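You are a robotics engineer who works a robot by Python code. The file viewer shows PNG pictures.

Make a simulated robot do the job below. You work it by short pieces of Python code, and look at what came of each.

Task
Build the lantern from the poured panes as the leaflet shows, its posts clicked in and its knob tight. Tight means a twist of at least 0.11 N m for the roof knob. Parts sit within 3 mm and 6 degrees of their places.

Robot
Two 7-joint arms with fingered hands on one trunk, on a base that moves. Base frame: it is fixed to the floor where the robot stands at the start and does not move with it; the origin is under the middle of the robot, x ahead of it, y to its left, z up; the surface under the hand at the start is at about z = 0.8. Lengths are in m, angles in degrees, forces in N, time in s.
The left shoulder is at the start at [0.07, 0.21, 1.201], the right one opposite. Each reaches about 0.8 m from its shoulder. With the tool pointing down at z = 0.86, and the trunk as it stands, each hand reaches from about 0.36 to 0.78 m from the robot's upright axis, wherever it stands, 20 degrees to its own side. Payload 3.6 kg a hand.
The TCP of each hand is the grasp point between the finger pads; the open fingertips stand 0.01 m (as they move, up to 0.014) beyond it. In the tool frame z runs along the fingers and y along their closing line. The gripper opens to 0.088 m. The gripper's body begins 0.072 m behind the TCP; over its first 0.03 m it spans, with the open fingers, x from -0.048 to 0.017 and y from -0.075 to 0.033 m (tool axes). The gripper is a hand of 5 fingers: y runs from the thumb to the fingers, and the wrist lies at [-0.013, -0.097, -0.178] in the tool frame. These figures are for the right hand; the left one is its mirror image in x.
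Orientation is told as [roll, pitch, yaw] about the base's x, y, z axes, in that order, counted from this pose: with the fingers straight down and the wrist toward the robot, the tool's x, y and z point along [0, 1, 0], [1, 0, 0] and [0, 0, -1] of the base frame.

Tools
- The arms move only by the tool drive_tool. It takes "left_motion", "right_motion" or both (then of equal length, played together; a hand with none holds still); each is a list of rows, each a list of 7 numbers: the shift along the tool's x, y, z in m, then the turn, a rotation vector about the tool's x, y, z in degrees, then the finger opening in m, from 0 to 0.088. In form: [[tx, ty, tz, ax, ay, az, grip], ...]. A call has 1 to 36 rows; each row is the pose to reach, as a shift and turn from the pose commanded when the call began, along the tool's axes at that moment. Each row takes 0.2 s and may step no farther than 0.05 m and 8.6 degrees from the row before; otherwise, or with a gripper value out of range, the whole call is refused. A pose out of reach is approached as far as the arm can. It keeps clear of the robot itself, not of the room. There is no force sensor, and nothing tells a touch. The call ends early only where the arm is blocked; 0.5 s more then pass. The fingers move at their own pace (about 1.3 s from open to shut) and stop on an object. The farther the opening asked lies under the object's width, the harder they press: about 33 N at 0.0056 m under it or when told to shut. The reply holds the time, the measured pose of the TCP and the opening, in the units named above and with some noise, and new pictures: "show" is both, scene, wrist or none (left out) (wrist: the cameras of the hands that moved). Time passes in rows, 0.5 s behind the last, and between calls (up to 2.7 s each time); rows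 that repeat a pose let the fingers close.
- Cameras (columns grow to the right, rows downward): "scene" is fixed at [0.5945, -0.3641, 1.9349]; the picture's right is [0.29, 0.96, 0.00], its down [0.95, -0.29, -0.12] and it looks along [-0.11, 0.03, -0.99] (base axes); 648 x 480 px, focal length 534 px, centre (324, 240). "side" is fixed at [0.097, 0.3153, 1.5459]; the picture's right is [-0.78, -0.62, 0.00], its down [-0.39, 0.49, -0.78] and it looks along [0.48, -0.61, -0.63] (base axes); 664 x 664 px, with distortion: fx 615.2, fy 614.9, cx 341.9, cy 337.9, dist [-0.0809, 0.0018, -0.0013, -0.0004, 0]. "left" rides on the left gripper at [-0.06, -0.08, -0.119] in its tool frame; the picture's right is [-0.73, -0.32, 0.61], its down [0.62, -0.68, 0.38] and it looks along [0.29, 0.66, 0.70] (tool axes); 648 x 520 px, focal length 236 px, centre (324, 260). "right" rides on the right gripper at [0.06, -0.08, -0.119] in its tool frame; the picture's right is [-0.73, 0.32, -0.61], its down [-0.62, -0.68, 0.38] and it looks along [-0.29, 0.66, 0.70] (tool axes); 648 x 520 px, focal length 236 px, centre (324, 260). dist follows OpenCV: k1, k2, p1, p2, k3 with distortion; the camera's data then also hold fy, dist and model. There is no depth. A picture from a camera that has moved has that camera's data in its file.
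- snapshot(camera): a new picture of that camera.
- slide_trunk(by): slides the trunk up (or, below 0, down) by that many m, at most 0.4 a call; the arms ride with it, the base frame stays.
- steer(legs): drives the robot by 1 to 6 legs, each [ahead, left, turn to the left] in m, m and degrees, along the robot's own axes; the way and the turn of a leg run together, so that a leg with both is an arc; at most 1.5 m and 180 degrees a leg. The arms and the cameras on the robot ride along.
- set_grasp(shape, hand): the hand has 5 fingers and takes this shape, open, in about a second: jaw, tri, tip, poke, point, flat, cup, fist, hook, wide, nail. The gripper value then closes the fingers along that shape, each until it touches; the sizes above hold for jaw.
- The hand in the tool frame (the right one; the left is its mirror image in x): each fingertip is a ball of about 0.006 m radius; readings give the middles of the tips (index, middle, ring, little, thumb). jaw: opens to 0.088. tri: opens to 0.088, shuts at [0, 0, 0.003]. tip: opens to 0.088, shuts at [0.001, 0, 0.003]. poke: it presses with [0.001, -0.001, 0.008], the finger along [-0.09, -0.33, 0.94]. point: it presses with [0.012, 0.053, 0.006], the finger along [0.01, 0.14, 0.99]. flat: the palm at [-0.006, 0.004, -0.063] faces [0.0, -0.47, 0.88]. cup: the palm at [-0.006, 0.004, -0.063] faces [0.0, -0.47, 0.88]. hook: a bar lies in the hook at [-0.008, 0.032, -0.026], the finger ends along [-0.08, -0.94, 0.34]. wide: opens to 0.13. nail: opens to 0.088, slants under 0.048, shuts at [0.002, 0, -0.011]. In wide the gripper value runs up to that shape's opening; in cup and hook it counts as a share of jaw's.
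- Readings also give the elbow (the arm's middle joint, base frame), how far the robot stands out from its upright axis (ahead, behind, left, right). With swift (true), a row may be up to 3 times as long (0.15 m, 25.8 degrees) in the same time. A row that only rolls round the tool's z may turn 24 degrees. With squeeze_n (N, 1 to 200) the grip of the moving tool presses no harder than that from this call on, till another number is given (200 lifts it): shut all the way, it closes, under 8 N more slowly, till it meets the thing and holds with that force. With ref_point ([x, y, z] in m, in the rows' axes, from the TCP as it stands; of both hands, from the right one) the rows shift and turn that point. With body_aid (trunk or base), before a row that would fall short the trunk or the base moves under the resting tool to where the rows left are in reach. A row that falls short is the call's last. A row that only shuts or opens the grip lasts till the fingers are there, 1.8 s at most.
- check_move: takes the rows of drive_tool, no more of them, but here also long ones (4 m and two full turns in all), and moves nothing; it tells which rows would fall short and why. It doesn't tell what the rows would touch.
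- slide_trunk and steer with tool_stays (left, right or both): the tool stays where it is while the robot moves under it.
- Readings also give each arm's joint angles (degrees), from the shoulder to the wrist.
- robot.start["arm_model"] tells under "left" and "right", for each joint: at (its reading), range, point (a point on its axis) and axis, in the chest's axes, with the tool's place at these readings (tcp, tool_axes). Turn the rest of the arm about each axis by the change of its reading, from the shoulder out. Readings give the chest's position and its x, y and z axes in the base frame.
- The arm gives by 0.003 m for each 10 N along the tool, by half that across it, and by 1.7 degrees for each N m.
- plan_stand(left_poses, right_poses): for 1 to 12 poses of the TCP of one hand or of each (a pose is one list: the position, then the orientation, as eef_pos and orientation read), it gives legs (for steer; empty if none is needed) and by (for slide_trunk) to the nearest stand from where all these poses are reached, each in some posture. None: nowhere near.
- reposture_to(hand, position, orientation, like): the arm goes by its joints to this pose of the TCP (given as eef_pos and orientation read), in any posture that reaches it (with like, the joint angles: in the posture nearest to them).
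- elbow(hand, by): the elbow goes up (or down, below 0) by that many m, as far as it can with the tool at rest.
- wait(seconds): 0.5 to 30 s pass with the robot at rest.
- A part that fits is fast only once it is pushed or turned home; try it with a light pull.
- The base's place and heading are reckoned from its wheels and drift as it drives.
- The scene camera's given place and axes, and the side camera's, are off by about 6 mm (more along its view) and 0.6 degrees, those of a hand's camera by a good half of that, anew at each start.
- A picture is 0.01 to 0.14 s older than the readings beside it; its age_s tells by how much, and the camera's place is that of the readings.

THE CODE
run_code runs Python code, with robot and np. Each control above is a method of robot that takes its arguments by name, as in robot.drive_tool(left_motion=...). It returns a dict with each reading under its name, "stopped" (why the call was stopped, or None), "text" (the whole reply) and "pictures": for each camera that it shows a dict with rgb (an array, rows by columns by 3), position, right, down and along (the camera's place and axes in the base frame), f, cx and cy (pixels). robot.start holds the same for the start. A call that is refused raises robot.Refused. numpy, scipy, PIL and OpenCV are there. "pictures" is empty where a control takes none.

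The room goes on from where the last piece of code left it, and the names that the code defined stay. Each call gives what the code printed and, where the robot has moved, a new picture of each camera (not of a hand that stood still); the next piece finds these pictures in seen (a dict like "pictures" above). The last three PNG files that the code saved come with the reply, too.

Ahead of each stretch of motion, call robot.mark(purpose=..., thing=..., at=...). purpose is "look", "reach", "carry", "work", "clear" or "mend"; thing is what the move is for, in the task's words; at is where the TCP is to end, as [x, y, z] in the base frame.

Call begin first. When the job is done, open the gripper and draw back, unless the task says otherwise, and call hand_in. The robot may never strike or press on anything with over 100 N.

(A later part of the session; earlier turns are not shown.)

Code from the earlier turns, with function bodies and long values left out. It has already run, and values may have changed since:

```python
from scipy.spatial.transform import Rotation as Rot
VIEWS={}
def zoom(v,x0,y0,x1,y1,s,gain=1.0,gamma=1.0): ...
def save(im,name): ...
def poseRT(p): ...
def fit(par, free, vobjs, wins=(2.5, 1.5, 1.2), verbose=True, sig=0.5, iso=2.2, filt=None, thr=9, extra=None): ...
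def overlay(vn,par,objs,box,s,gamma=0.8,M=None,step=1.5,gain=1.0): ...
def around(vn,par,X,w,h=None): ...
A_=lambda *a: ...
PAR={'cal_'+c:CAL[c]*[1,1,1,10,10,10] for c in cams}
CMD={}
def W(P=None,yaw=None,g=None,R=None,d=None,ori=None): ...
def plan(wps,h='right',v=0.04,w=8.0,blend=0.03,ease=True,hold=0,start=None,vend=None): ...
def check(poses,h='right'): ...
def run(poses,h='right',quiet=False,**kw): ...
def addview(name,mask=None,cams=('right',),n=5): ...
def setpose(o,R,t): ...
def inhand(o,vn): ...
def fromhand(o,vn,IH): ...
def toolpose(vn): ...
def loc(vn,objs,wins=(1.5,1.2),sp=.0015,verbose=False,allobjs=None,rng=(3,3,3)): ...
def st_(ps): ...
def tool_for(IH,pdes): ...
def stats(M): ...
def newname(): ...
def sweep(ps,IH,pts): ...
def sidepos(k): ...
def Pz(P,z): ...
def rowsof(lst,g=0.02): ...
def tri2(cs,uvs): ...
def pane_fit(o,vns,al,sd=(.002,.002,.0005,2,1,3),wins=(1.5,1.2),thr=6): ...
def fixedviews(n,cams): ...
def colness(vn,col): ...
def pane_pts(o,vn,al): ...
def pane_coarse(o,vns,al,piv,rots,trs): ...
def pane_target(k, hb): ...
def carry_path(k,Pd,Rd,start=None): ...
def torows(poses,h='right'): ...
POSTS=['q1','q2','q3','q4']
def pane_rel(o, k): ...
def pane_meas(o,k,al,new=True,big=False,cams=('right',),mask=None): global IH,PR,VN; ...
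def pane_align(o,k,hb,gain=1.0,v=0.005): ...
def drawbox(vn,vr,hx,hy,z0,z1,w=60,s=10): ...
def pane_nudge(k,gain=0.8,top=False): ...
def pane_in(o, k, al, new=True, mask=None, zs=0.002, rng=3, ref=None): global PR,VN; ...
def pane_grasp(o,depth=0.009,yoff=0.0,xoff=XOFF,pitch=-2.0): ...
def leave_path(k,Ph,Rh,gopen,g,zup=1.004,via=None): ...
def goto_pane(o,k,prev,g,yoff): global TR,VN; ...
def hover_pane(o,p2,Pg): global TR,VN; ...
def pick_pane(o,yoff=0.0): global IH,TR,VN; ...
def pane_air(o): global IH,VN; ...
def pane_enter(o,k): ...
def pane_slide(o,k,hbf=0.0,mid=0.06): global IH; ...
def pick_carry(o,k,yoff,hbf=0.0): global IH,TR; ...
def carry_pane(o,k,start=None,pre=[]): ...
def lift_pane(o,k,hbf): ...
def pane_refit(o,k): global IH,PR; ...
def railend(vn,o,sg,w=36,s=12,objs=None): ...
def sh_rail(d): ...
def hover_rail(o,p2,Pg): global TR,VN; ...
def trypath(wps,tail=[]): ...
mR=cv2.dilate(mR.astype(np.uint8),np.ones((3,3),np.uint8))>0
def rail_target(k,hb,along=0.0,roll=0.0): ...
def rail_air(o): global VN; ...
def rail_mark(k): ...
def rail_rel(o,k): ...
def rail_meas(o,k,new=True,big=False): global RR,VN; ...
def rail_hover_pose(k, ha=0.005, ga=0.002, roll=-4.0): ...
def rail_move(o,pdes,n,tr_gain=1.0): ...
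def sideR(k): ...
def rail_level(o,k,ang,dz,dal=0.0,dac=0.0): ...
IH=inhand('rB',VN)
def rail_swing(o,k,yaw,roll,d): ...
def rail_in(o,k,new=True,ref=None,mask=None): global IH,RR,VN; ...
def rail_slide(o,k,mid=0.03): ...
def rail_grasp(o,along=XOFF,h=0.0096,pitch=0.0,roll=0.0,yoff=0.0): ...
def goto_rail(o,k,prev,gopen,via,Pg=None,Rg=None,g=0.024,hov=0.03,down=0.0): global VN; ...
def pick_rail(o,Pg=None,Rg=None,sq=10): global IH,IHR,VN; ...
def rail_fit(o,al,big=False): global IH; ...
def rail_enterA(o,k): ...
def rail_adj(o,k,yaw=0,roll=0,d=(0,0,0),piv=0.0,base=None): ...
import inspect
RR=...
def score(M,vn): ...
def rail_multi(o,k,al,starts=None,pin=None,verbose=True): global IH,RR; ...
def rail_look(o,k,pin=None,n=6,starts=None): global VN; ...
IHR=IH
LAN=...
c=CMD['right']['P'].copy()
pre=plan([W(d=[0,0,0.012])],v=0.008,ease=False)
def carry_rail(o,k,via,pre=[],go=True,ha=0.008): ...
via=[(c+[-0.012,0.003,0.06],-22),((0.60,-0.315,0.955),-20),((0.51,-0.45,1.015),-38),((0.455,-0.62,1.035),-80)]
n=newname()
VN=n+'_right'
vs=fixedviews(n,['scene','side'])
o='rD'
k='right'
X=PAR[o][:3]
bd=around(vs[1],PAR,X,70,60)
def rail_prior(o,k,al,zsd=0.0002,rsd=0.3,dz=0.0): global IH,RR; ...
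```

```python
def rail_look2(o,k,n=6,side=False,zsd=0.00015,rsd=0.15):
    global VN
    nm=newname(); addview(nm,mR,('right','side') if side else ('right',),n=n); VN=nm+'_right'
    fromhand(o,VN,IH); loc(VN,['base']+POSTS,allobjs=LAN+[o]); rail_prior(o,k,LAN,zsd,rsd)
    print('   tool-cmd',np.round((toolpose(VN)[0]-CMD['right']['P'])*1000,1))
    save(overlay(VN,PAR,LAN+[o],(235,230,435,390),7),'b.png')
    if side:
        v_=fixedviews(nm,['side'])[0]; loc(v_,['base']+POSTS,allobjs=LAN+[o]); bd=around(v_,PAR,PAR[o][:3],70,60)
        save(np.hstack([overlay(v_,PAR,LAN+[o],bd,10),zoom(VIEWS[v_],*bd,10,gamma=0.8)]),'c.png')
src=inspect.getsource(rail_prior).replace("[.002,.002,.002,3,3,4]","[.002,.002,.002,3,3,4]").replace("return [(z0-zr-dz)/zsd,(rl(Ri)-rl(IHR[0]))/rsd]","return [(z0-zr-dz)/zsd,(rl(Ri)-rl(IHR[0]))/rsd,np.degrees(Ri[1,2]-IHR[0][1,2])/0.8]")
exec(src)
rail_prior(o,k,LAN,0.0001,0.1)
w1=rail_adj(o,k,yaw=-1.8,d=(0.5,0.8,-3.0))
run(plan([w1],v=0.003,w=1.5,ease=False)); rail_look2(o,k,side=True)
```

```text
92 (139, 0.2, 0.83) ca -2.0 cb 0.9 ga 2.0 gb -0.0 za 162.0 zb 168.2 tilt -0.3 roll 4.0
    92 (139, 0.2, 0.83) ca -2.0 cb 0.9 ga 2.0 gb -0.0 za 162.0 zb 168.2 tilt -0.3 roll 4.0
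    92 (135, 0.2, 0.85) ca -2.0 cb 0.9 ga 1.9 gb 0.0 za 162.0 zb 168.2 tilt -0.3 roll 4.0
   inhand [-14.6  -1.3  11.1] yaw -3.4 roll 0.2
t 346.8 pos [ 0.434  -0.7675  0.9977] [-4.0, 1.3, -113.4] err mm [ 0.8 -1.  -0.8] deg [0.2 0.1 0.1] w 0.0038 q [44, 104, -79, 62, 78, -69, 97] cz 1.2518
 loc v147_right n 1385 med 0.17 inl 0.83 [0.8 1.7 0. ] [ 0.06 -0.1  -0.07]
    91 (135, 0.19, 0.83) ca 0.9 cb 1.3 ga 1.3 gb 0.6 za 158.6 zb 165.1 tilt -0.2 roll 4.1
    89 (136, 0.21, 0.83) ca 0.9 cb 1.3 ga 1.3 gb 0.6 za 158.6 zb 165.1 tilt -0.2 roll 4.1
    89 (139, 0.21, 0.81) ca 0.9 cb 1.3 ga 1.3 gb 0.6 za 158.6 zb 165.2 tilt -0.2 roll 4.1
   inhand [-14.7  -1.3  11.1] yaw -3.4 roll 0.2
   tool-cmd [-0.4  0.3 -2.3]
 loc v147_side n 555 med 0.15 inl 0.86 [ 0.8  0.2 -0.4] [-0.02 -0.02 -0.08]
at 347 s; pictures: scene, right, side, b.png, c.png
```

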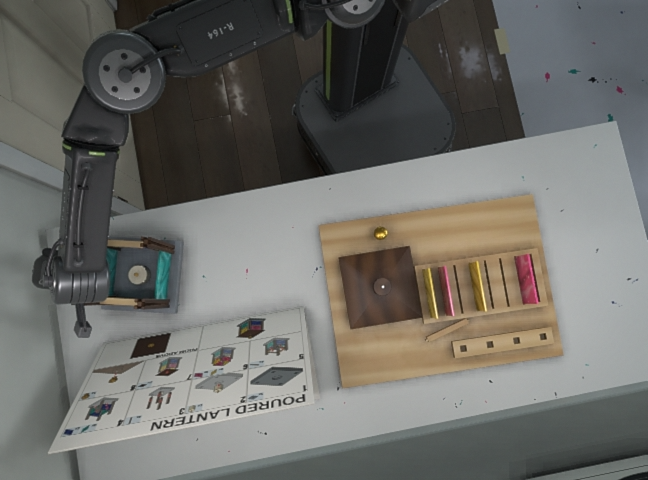

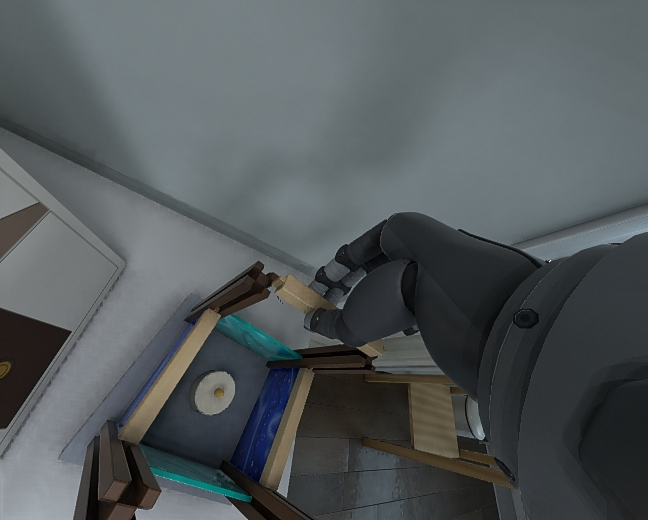

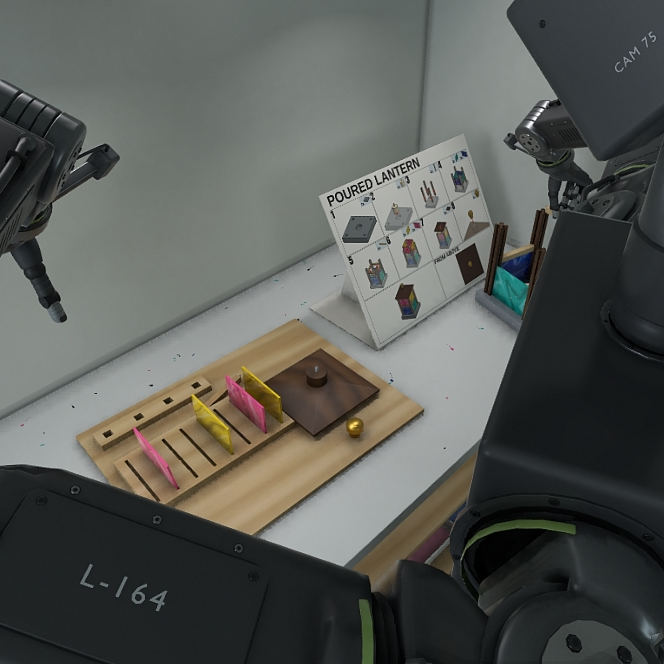

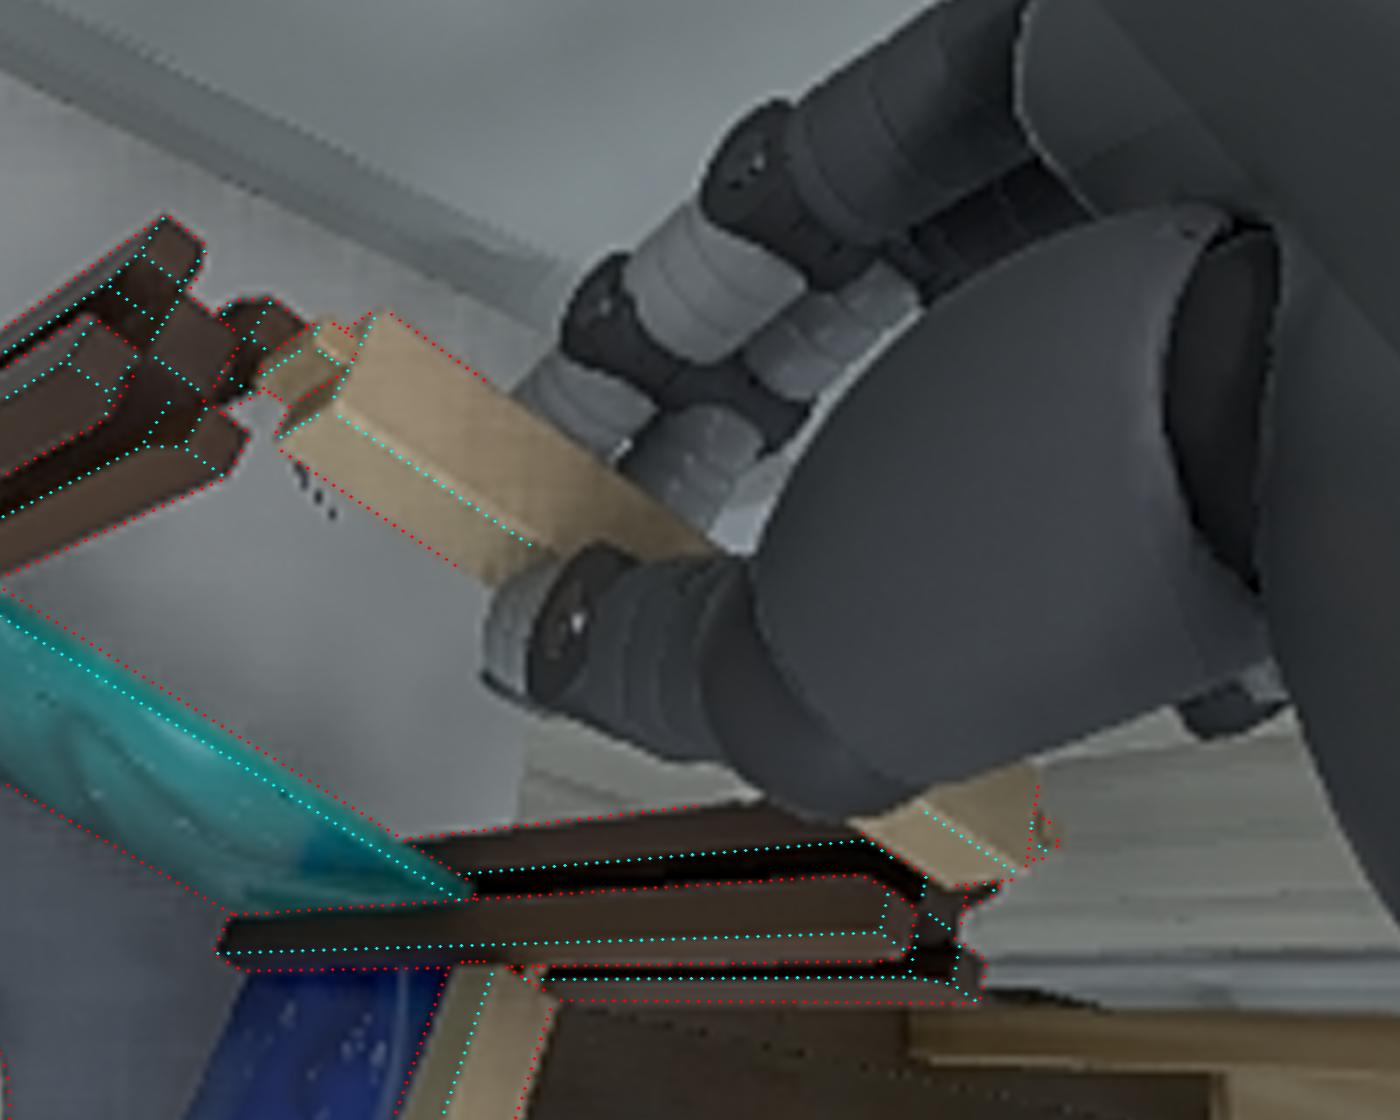

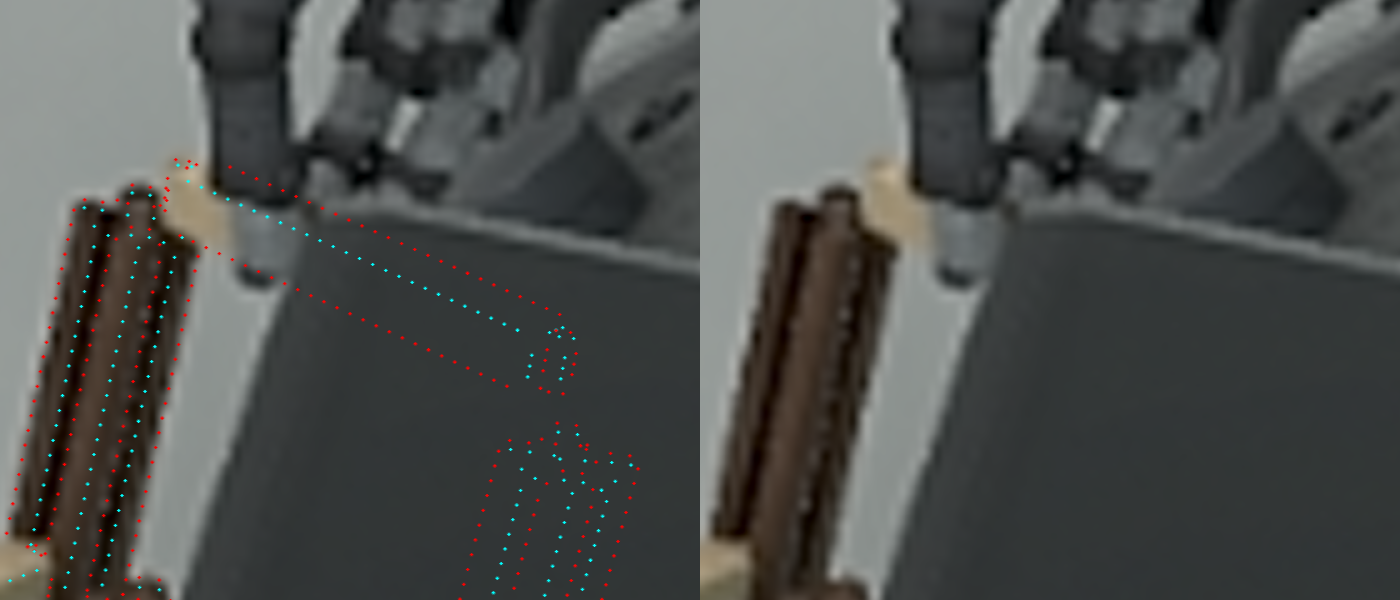

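```python
ps=plan([W(d=sideR(k)@A_(-1.1,0,-0.5)*1e-3)],v=0.002,ease=False); ps+=plan([W(d=[0,0,-0.0058])],v=0.003,ease=False,start=st_(ps))
run(ps); rail_look2(o,k,side=True)
```

```text
t 347.7 pos [ 0.4325 -0.7666  0.9908] [-3.8, 1.2, -113.5] err mm [-1.1 -1.1 -1.4] deg [0. 0. 0.] w 0.0035 q [44, 104, -80, 63, 78, -68, 97] cz 1.2518
 loc v148_right n 1379 med 0.15 inl 0.87 [ 1.6  1.7 -0.4] [ 0.05  0.03 -0.15]
    82 (130, 0.18, 0.77) ca 0.8 cb -0.4 ga 2.3 gb -0.4 za 153.2 zb 159.5 tilt 0.0 roll 4.0
    80 (128, 0.2, 0.78) ca 0.8 cb -0.4 ga 2.3 gb -0.4 za 153.2 zb 159.5 tilt -0.0 roll 4.0
    79 (138, 0.28, 0.8) ca 0.8 cb -1.6 ga 2.5 gb -0.5 za 153.2 zb 159.6 tilt 0.2 roll 4.1
   inhand [-14.8  -1.4  11.1] yaw -2.5 roll 0.2
   tool-cmd [-1.4  0.2 -1.5]
 loc v148_side n 550 med 0.15 inl 0.86 [ 0.9  0.2 -0.5] [-0.02 -0.03 -0.09]
at 348 s; pictures: scene, right, side, b.png, c.png
```

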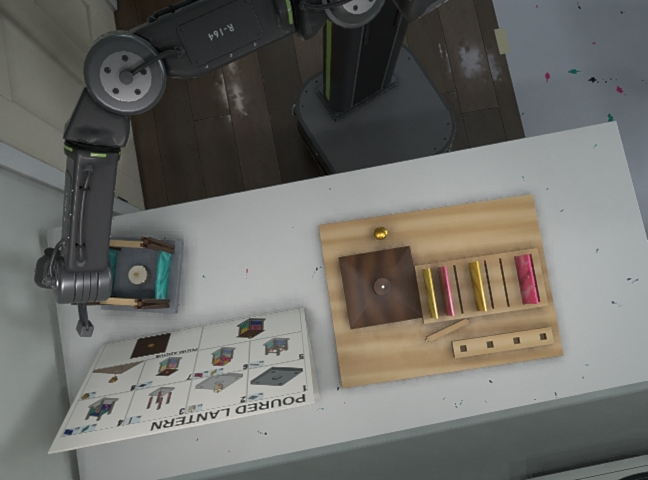

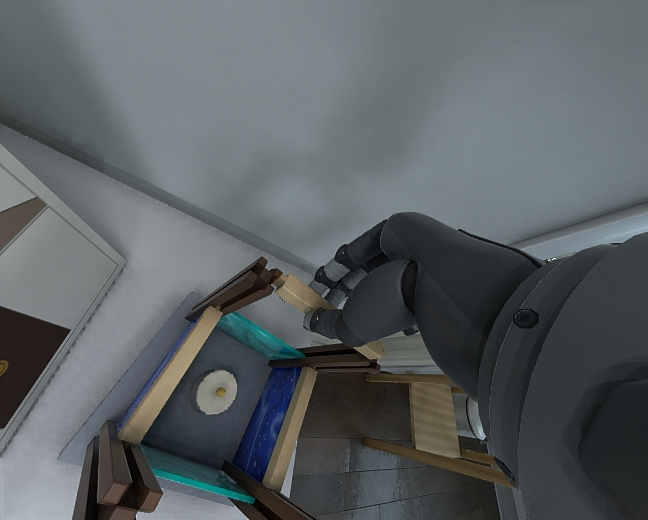

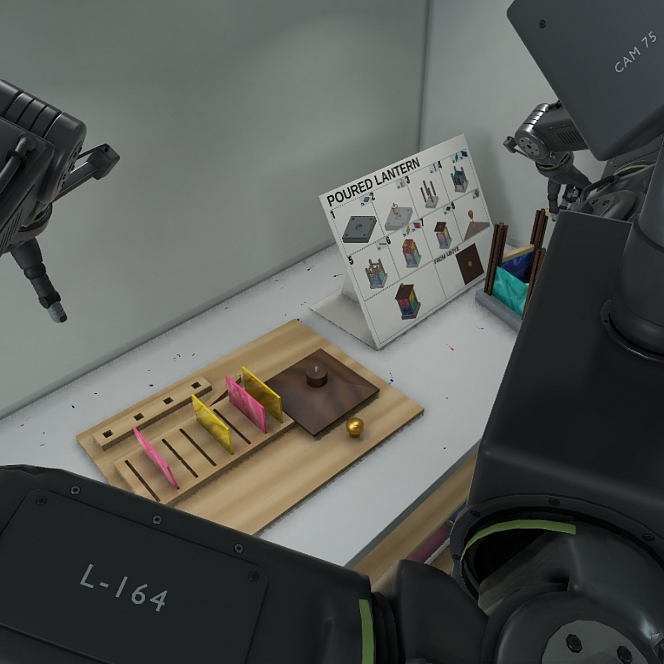

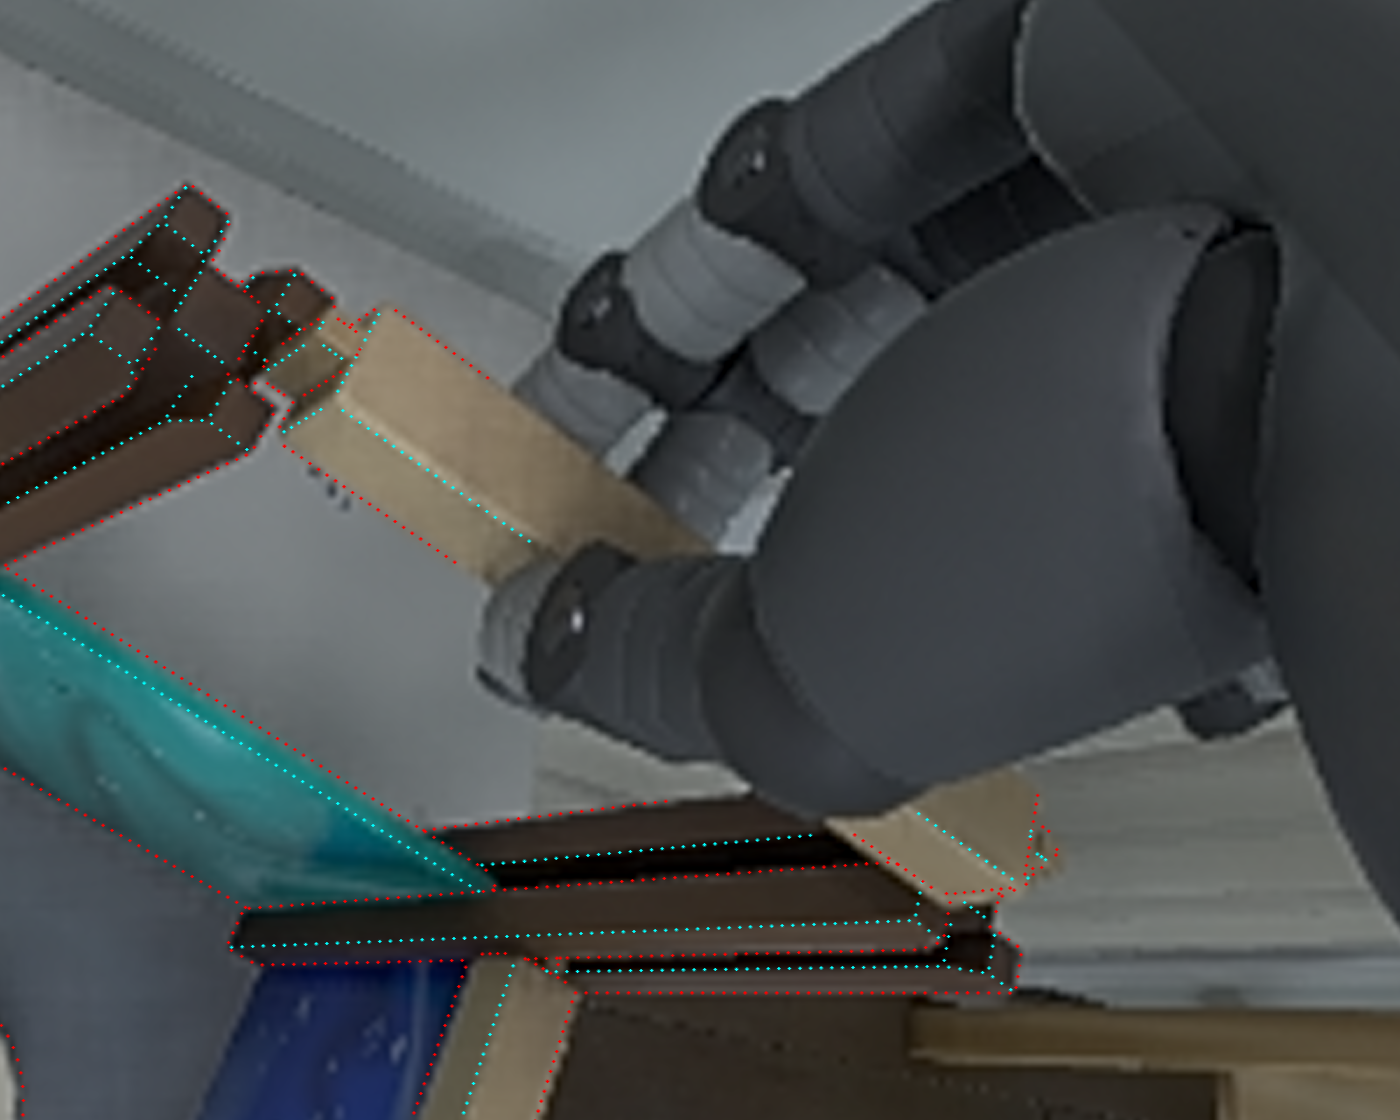

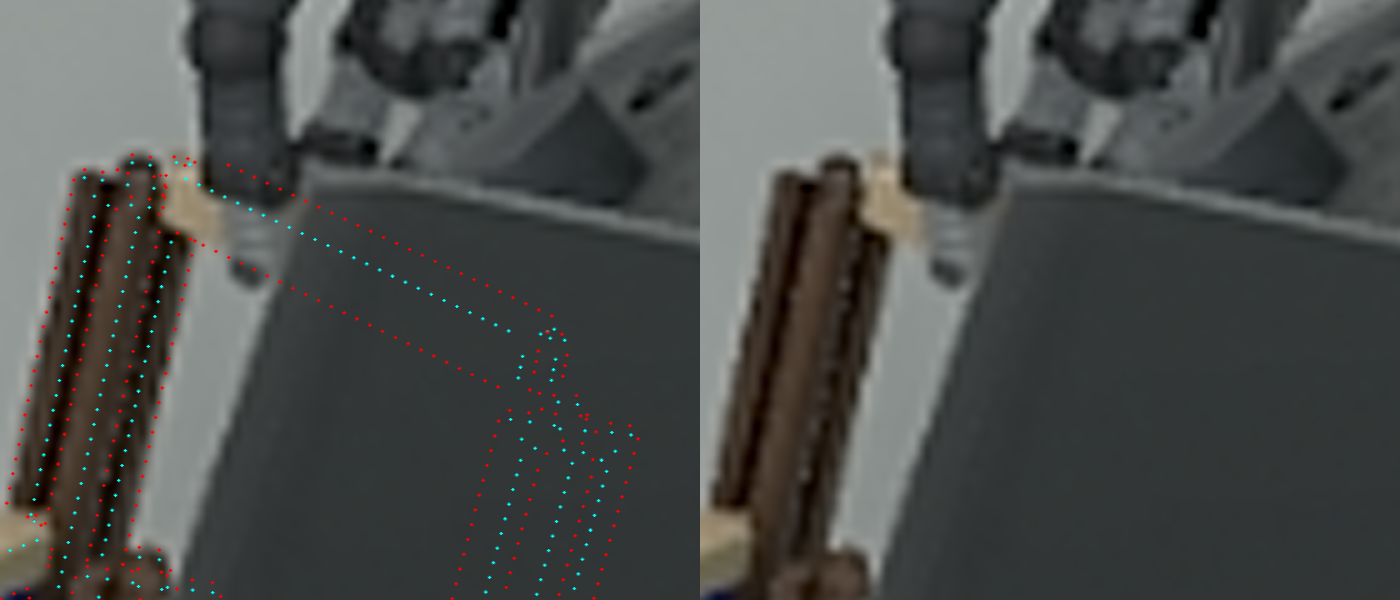

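```python
rail_multi(o,k,LAN)
save(overlay(VN,PAR,LAN+[o],(235,230,435,390),7),'b.png')
v_='v148_side'; bd=around(v_,PAR,PAR[o][:3],70,60)
save(np.hstack([overlay(v_,PAR,LAN+[o],bd,10),zoom(VIEWS[v_],*bd,10,gamma=0.8)]),'c.png')
a=np.hstack([zoom(VIEWS[x],255,255,315,315,11) for x in ['v147_right','v148_right']]); b=np.hstack([zoom(VIEWS[x],335,325,395,385,11) for x in ['v147_right','v148_right']])
save(np.vstack([a,b]),'a.png')
```

```text
95 (147, 0.17, 0.78) ca 1.6 cb -1.7 ga 2.9 gb -0.8 za 151.6 zb 160.1 tilt 0.6 roll 5.3
    94 (149, 0.18, 0.77) ca 1.7 cb -1.7 ga 3.0 gb -0.8 za 151.5 zb 160.1 tilt 0.6 roll 5.4
    94 (147, 0.17, 0.77) ca 1.6 cb -1.7 ga 2.9 gb -0.8 za 151.6 zb 160.0 tilt 0.6 roll 5.3
    92 (139, 0.16, 0.79) ca 1.9 cb -1.5 ga 3.2 gb -0.8 za 151.1 zb 161.2 tilt 0.4 roll 6.4
   inhand [-15.2  -1.6  11.6] yaw -1.0 roll 1.5
at 348 s; pictures: b.png, c.png, a.png
```

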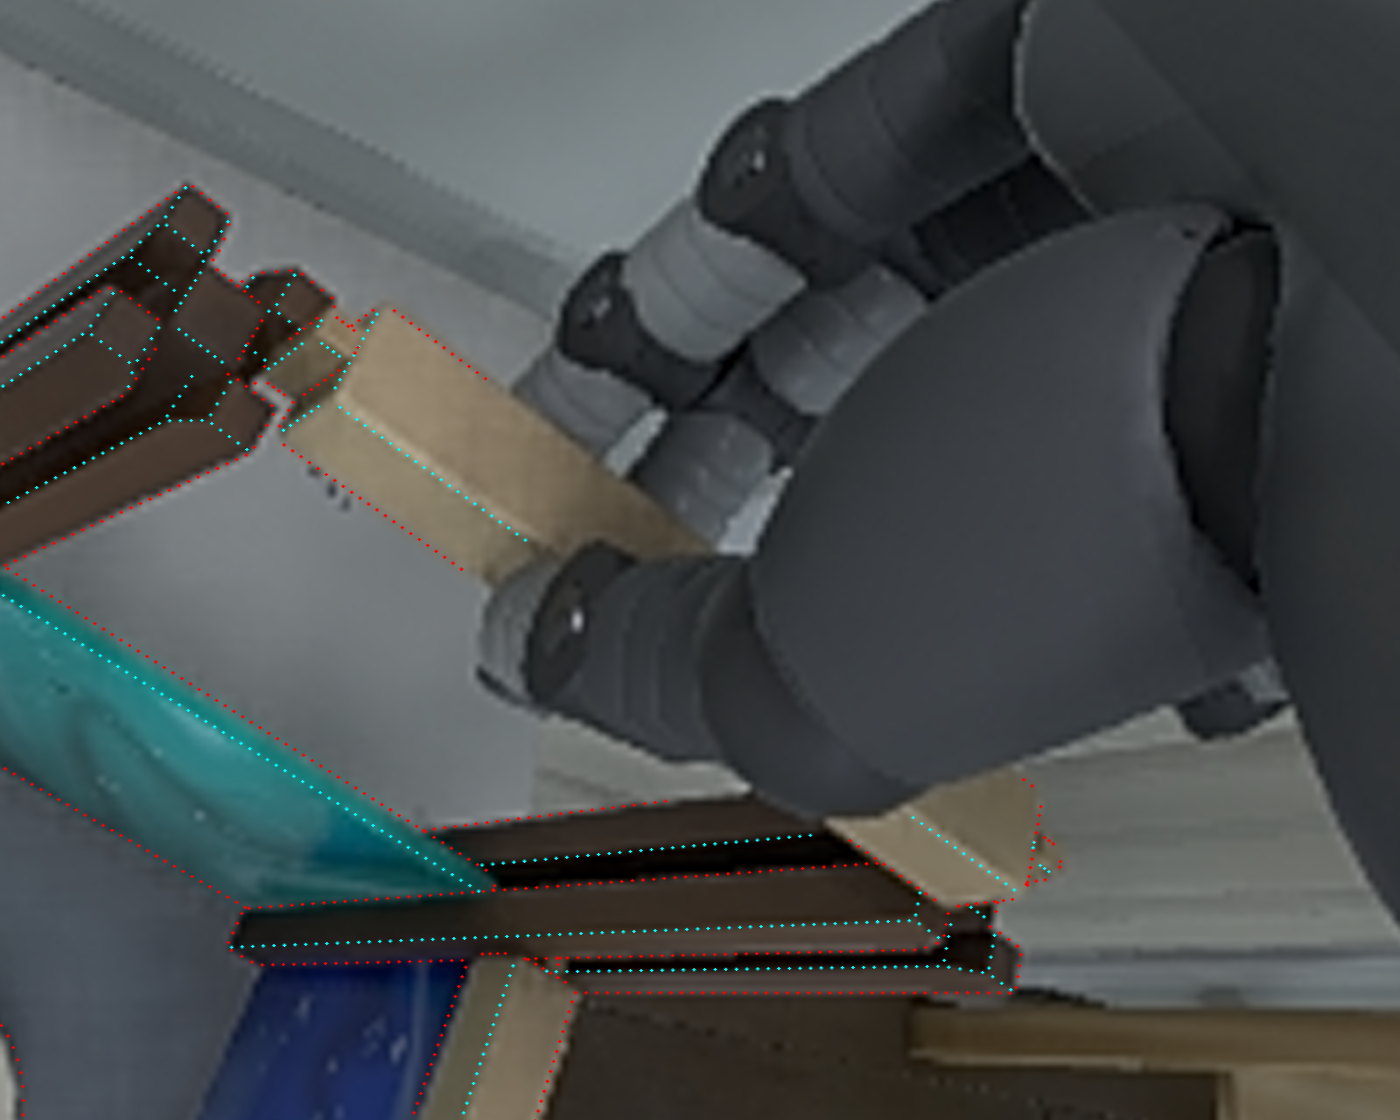

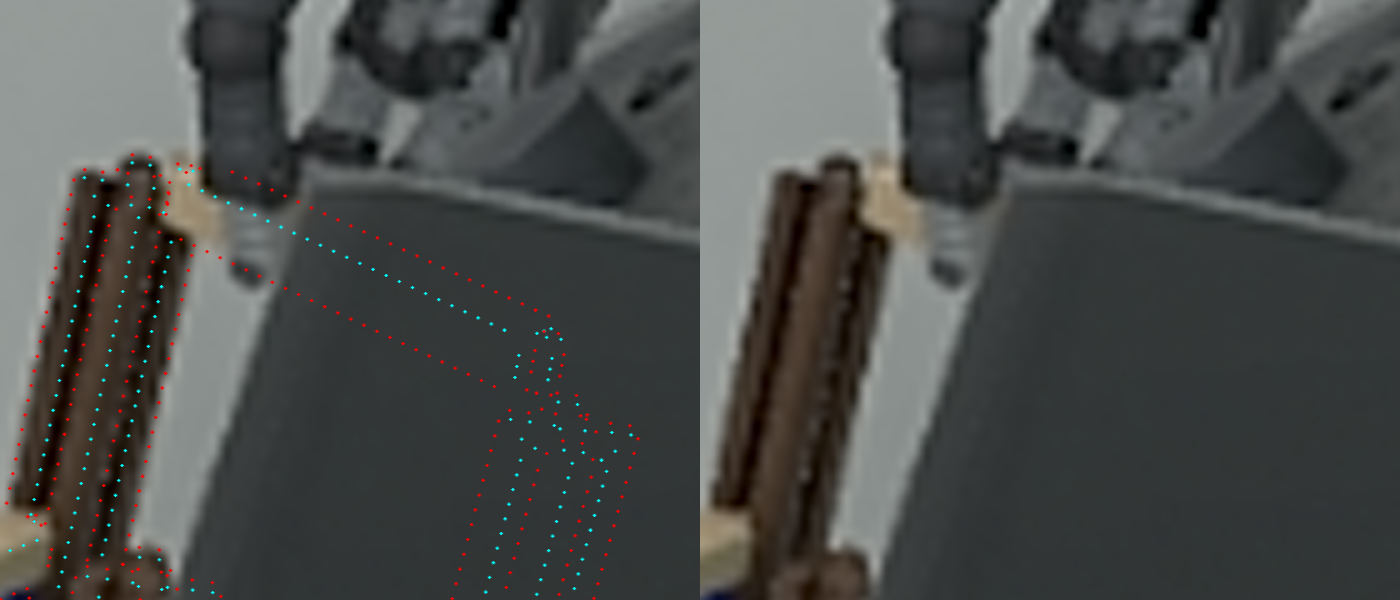

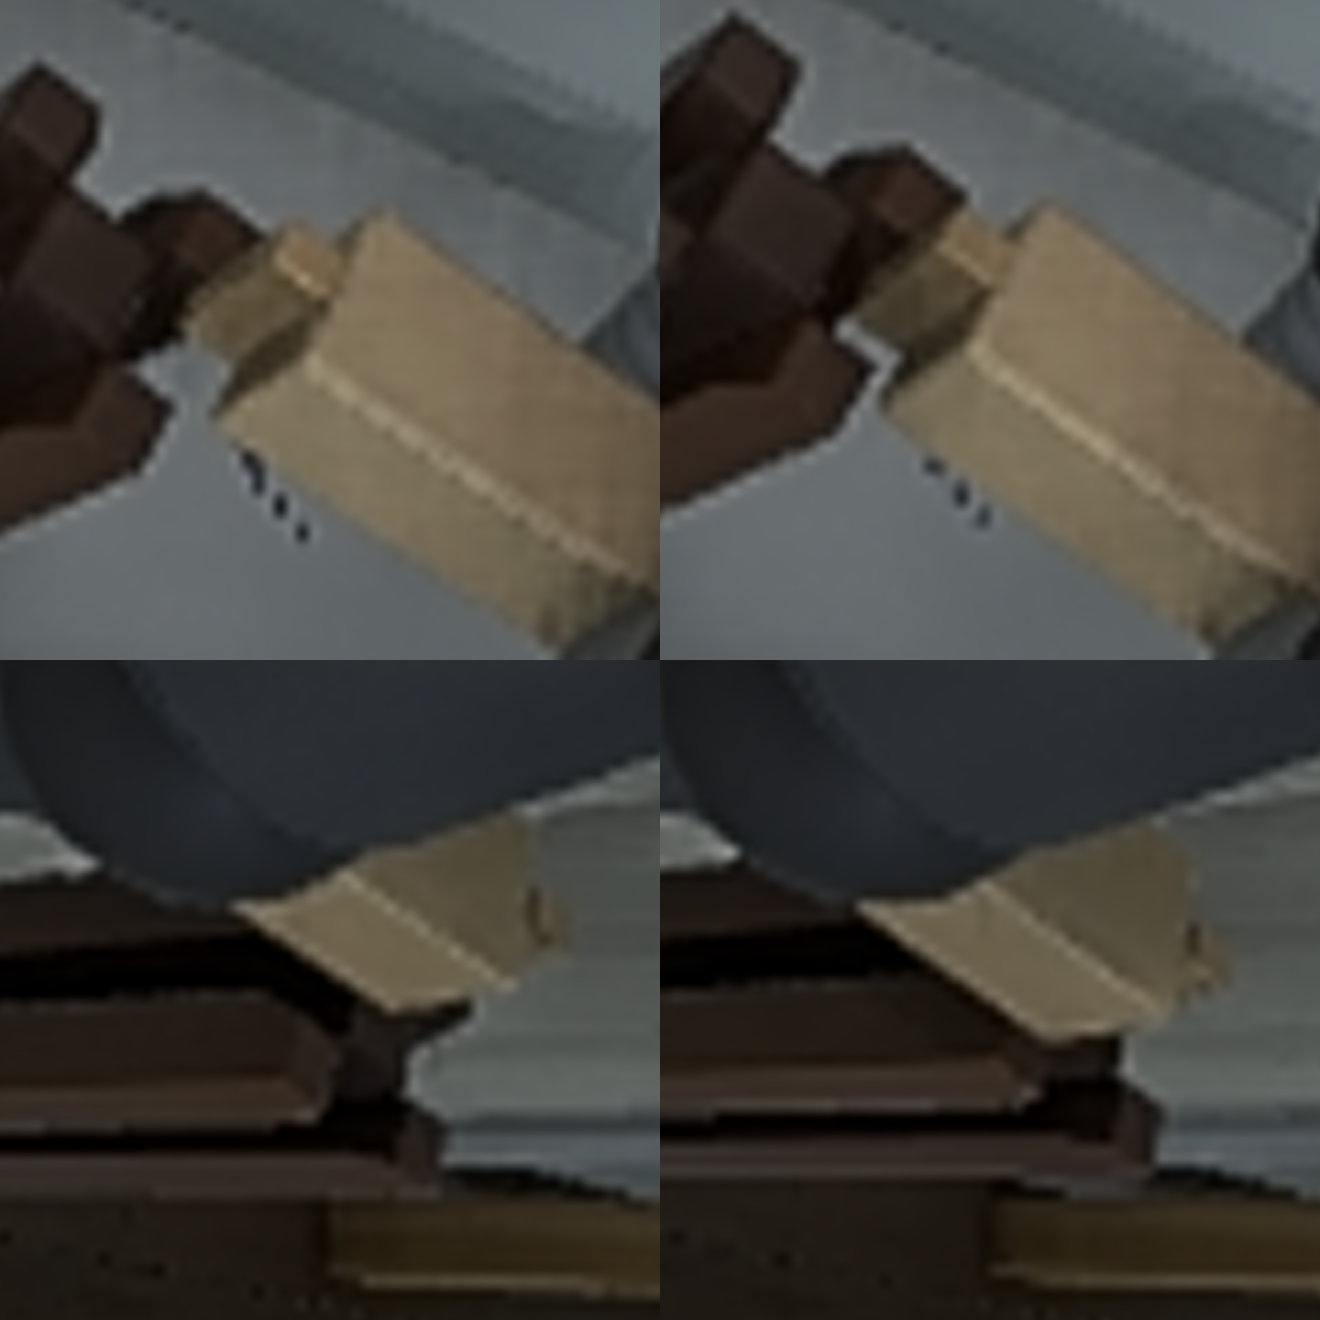

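```python
rail_prior(o,k,LAN,0.0001,0.1)
w1=rail_swing(o,k,1.1,0,(-0.4,1.6,0))
run(plan([w1],v=0.002,w=1.5,ease=False)); rail_look2(o,k,side=False); p_=PAR[o].copy(); ih_=IH; rr_=RR; rail_multi(o,k,LAN); PAR[o]=p_; IH=ih_; RR=rr_
```

```text
82 (133, 0.2, 0.77) ca 0.8 cb -0.4 ga 2.3 gb -0.4 za 153.2 zb 159.5 tilt 0.0 roll 4.0
    82 (133, 0.19, 0.76) ca 0.8 cb -0.4 ga 2.3 gb -0.4 za 153.2 zb 159.5 tilt 0.0 roll 4.0
    80 (138, 0.27, 0.79) ca 0.8 cb -1.6 ga 2.4 gb -0.5 za 153.2 zb 159.6 tilt 0.2 roll 4.0
   inhand [-14.8  -1.4  11.1] yaw -2.5 roll 0.2
t 348.3 pos [ 0.4335 -0.7668  0.9898] [-3.9, 1.2, -112.6] err mm [-1.6 -0.6 -2.4] deg [ 0.   0.1 -0.2] w 0.0035 q [44, 103, -80, 62, 78, -67, 97] cz 1.2518
 loc v149_right n 1400 med 0.15 inl 0.84 [0.4 2.4 0.1] [ 0.05 -0.06  0.03]
    77 (119, 0.24, 0.85) ca 0.7 cb -0.4 ga 2.0 gb -0.1 za 152.3 zb 158.9 tilt -0.0 roll 4.2
    74 (119, 0.24, 0.82) ca 0.8 cb -0.4 ga 2.0 gb -0.1 za 152.3 zb 158.9 tilt -0.1 roll 4.2
    74 (130, 0.28, 0.79) ca 0.8 cb -0.5 ga 1.5 gb 0.4 za 152.2 zb 158.9 tilt -0.2 roll 4.2
   inhand [-15.4  -1.9  11.1] yaw -1.7 roll 0.2
   tool-cmd [-2.   0.3 -2.4]
    86 (130, 0.19, 0.82) ca 1.5 cb -0.6 ga 2.1 gb 0.0 za 150.8 zb 159.3 tilt 0.2 roll 5.4
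    86 (130, 0.2, 0.83) ca 1.3 cb -0.6 ga 1.9 gb 0.1 za 151.2 zb 159.5 tilt 0.1 roll 5.3
    86 (132, 0.18, 0.79) ca 1.4 cb -0.6 ga 2.1 gb -0.0 za 150.9 zb 159.4 tilt 0.4 roll 5.4
    85 (130, 0.18, 0.8) ca 1.7 cb -0.5 ga 2.3 gb -0.2 za 150.5 zb 159.3 tilt 0.2 roll 5.5
   inhand [-15.4  -1.6  11.6] yaw -1.0 roll 1.5
at 348 s; pictures: scene, side, b.png
```

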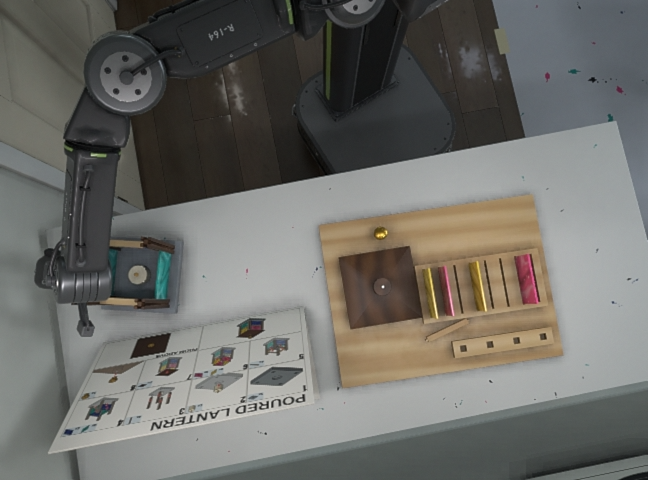

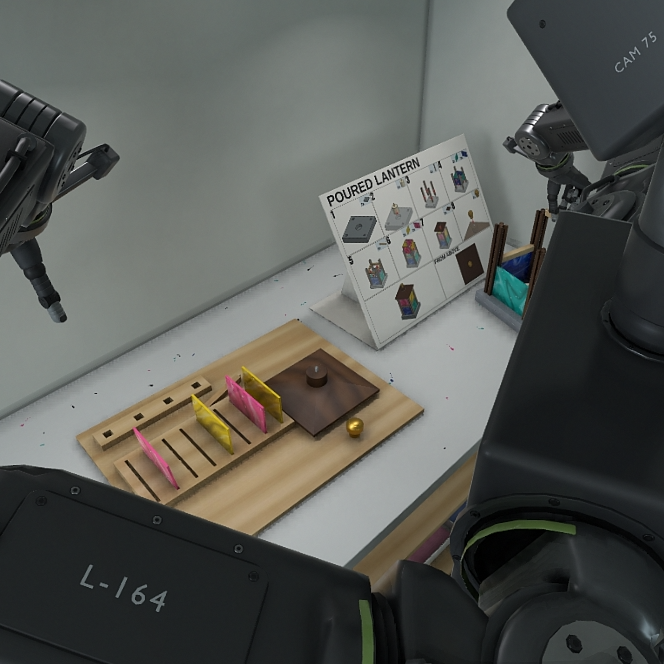

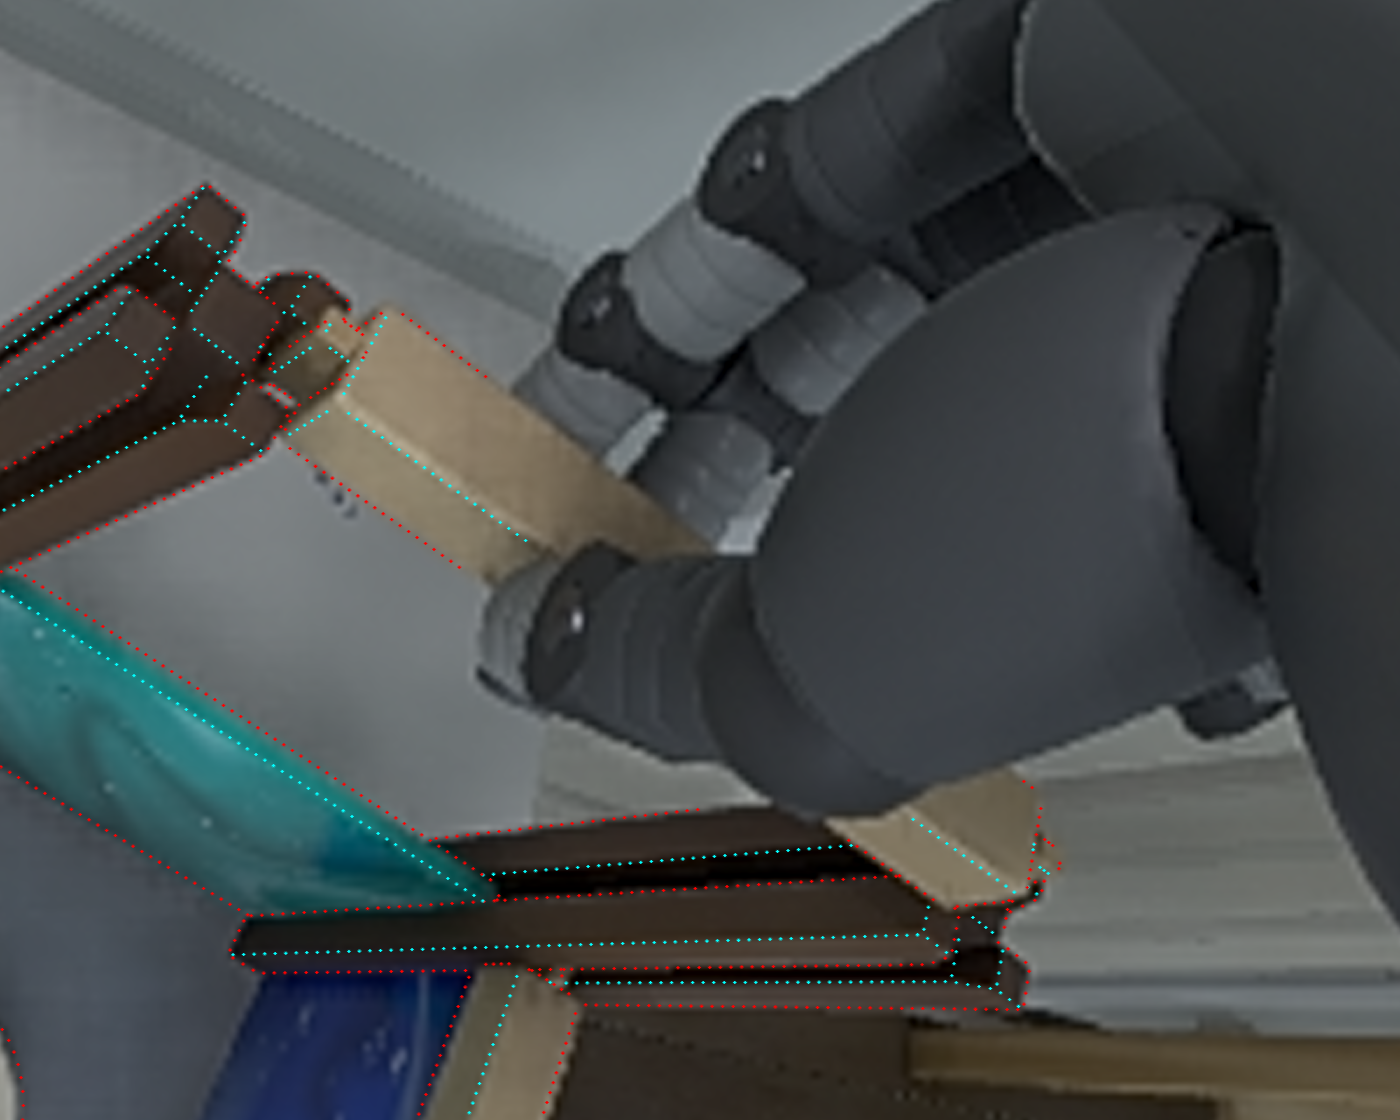

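```python
ps=plan([W(d=sideR(k)@A_(0,1.5,0)*1e-3)],v=0.002,ease=False); ps+=plan([W(d=[0,0,-0.0085])],v=0.003,ease=False,start=st_(ps))
run(ps); rail_look2(o,k,side=True); p_=PAR[o].copy(); ih_=IH; rr_=RR; rail_multi(o,k,LAN); PAR[o]=p_; IH=ih_; RR=rr_
```

```text
t 349.8 pos [ 0.4339 -0.7669  0.9841] [-3.9, 1.2, -112.5] err mm [-2.6 -0.2  0.4] deg [ 0.   0.1 -0.1] w 0.0035 q [44, 102, -81, 61, 78, -67, 97] cz 1.2521
 loc v150_right n 1387 med 0.22 inl 0.85 [1.4 1.8 0.2] [ 0.07 -0.03  0.02]
    74 (103, 0.14, 0.83) ca 1.2 cb -1.0 ga 2.1 gb -0.1 za 145.5 zb 151.8 tilt -0.2 roll 4.0
    73 (97, 0.12, 0.86) ca 1.3 cb -2.1 ga 2.1 gb -0.1 za 145.5 zb 151.8 tilt -0.3 roll 4.0
    73 (96, 0.12, 0.86) ca 1.2 cb -1.0 ga -0.8 gb 2.8 za 145.3 zb 151.6 tilt -0.1 roll 4.0
   inhand [-16.6  -1.7  11.1] yaw -0.9 roll 0.2
   tool-cmd [-2.3  0.8 -0.8]
 loc v150_side n 563 med 0.15 inl 0.85 [ 0.7  0.2 -0.9] [-0.01 -0.02 -0.06]
    78 (99, 0.12, 0.89) ca 1.4 cb -0.9 ga 2.3 gb -0.3 za 145.1 zb 151.7 tilt -0.3 roll 4.2
    76 (98, 0.1, 0.86) ca 1.0 cb 0.6 ga 1.6 gb 0.2 za 145.7 zb 149.0 tilt -0.2 roll 2.1
    75 (103, 0.13, 0.84) ca 1.4 cb -0.9 ga 2.3 gb -0.4 za 145.0 zb 151.7 tilt -0.2 roll 4.2
    75 (105, 0.13, 0.82) ca 1.2 cb 0.2 ga 1.4 gb 0.3 za 145.6 zb 147.7 tilt -0.3 roll 1.3
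   inhand [-16.8  -1.5  11.4] yaw -0.9 roll 0.3
at 350 s; pictures: scene, right, side, b.png, c.png
```

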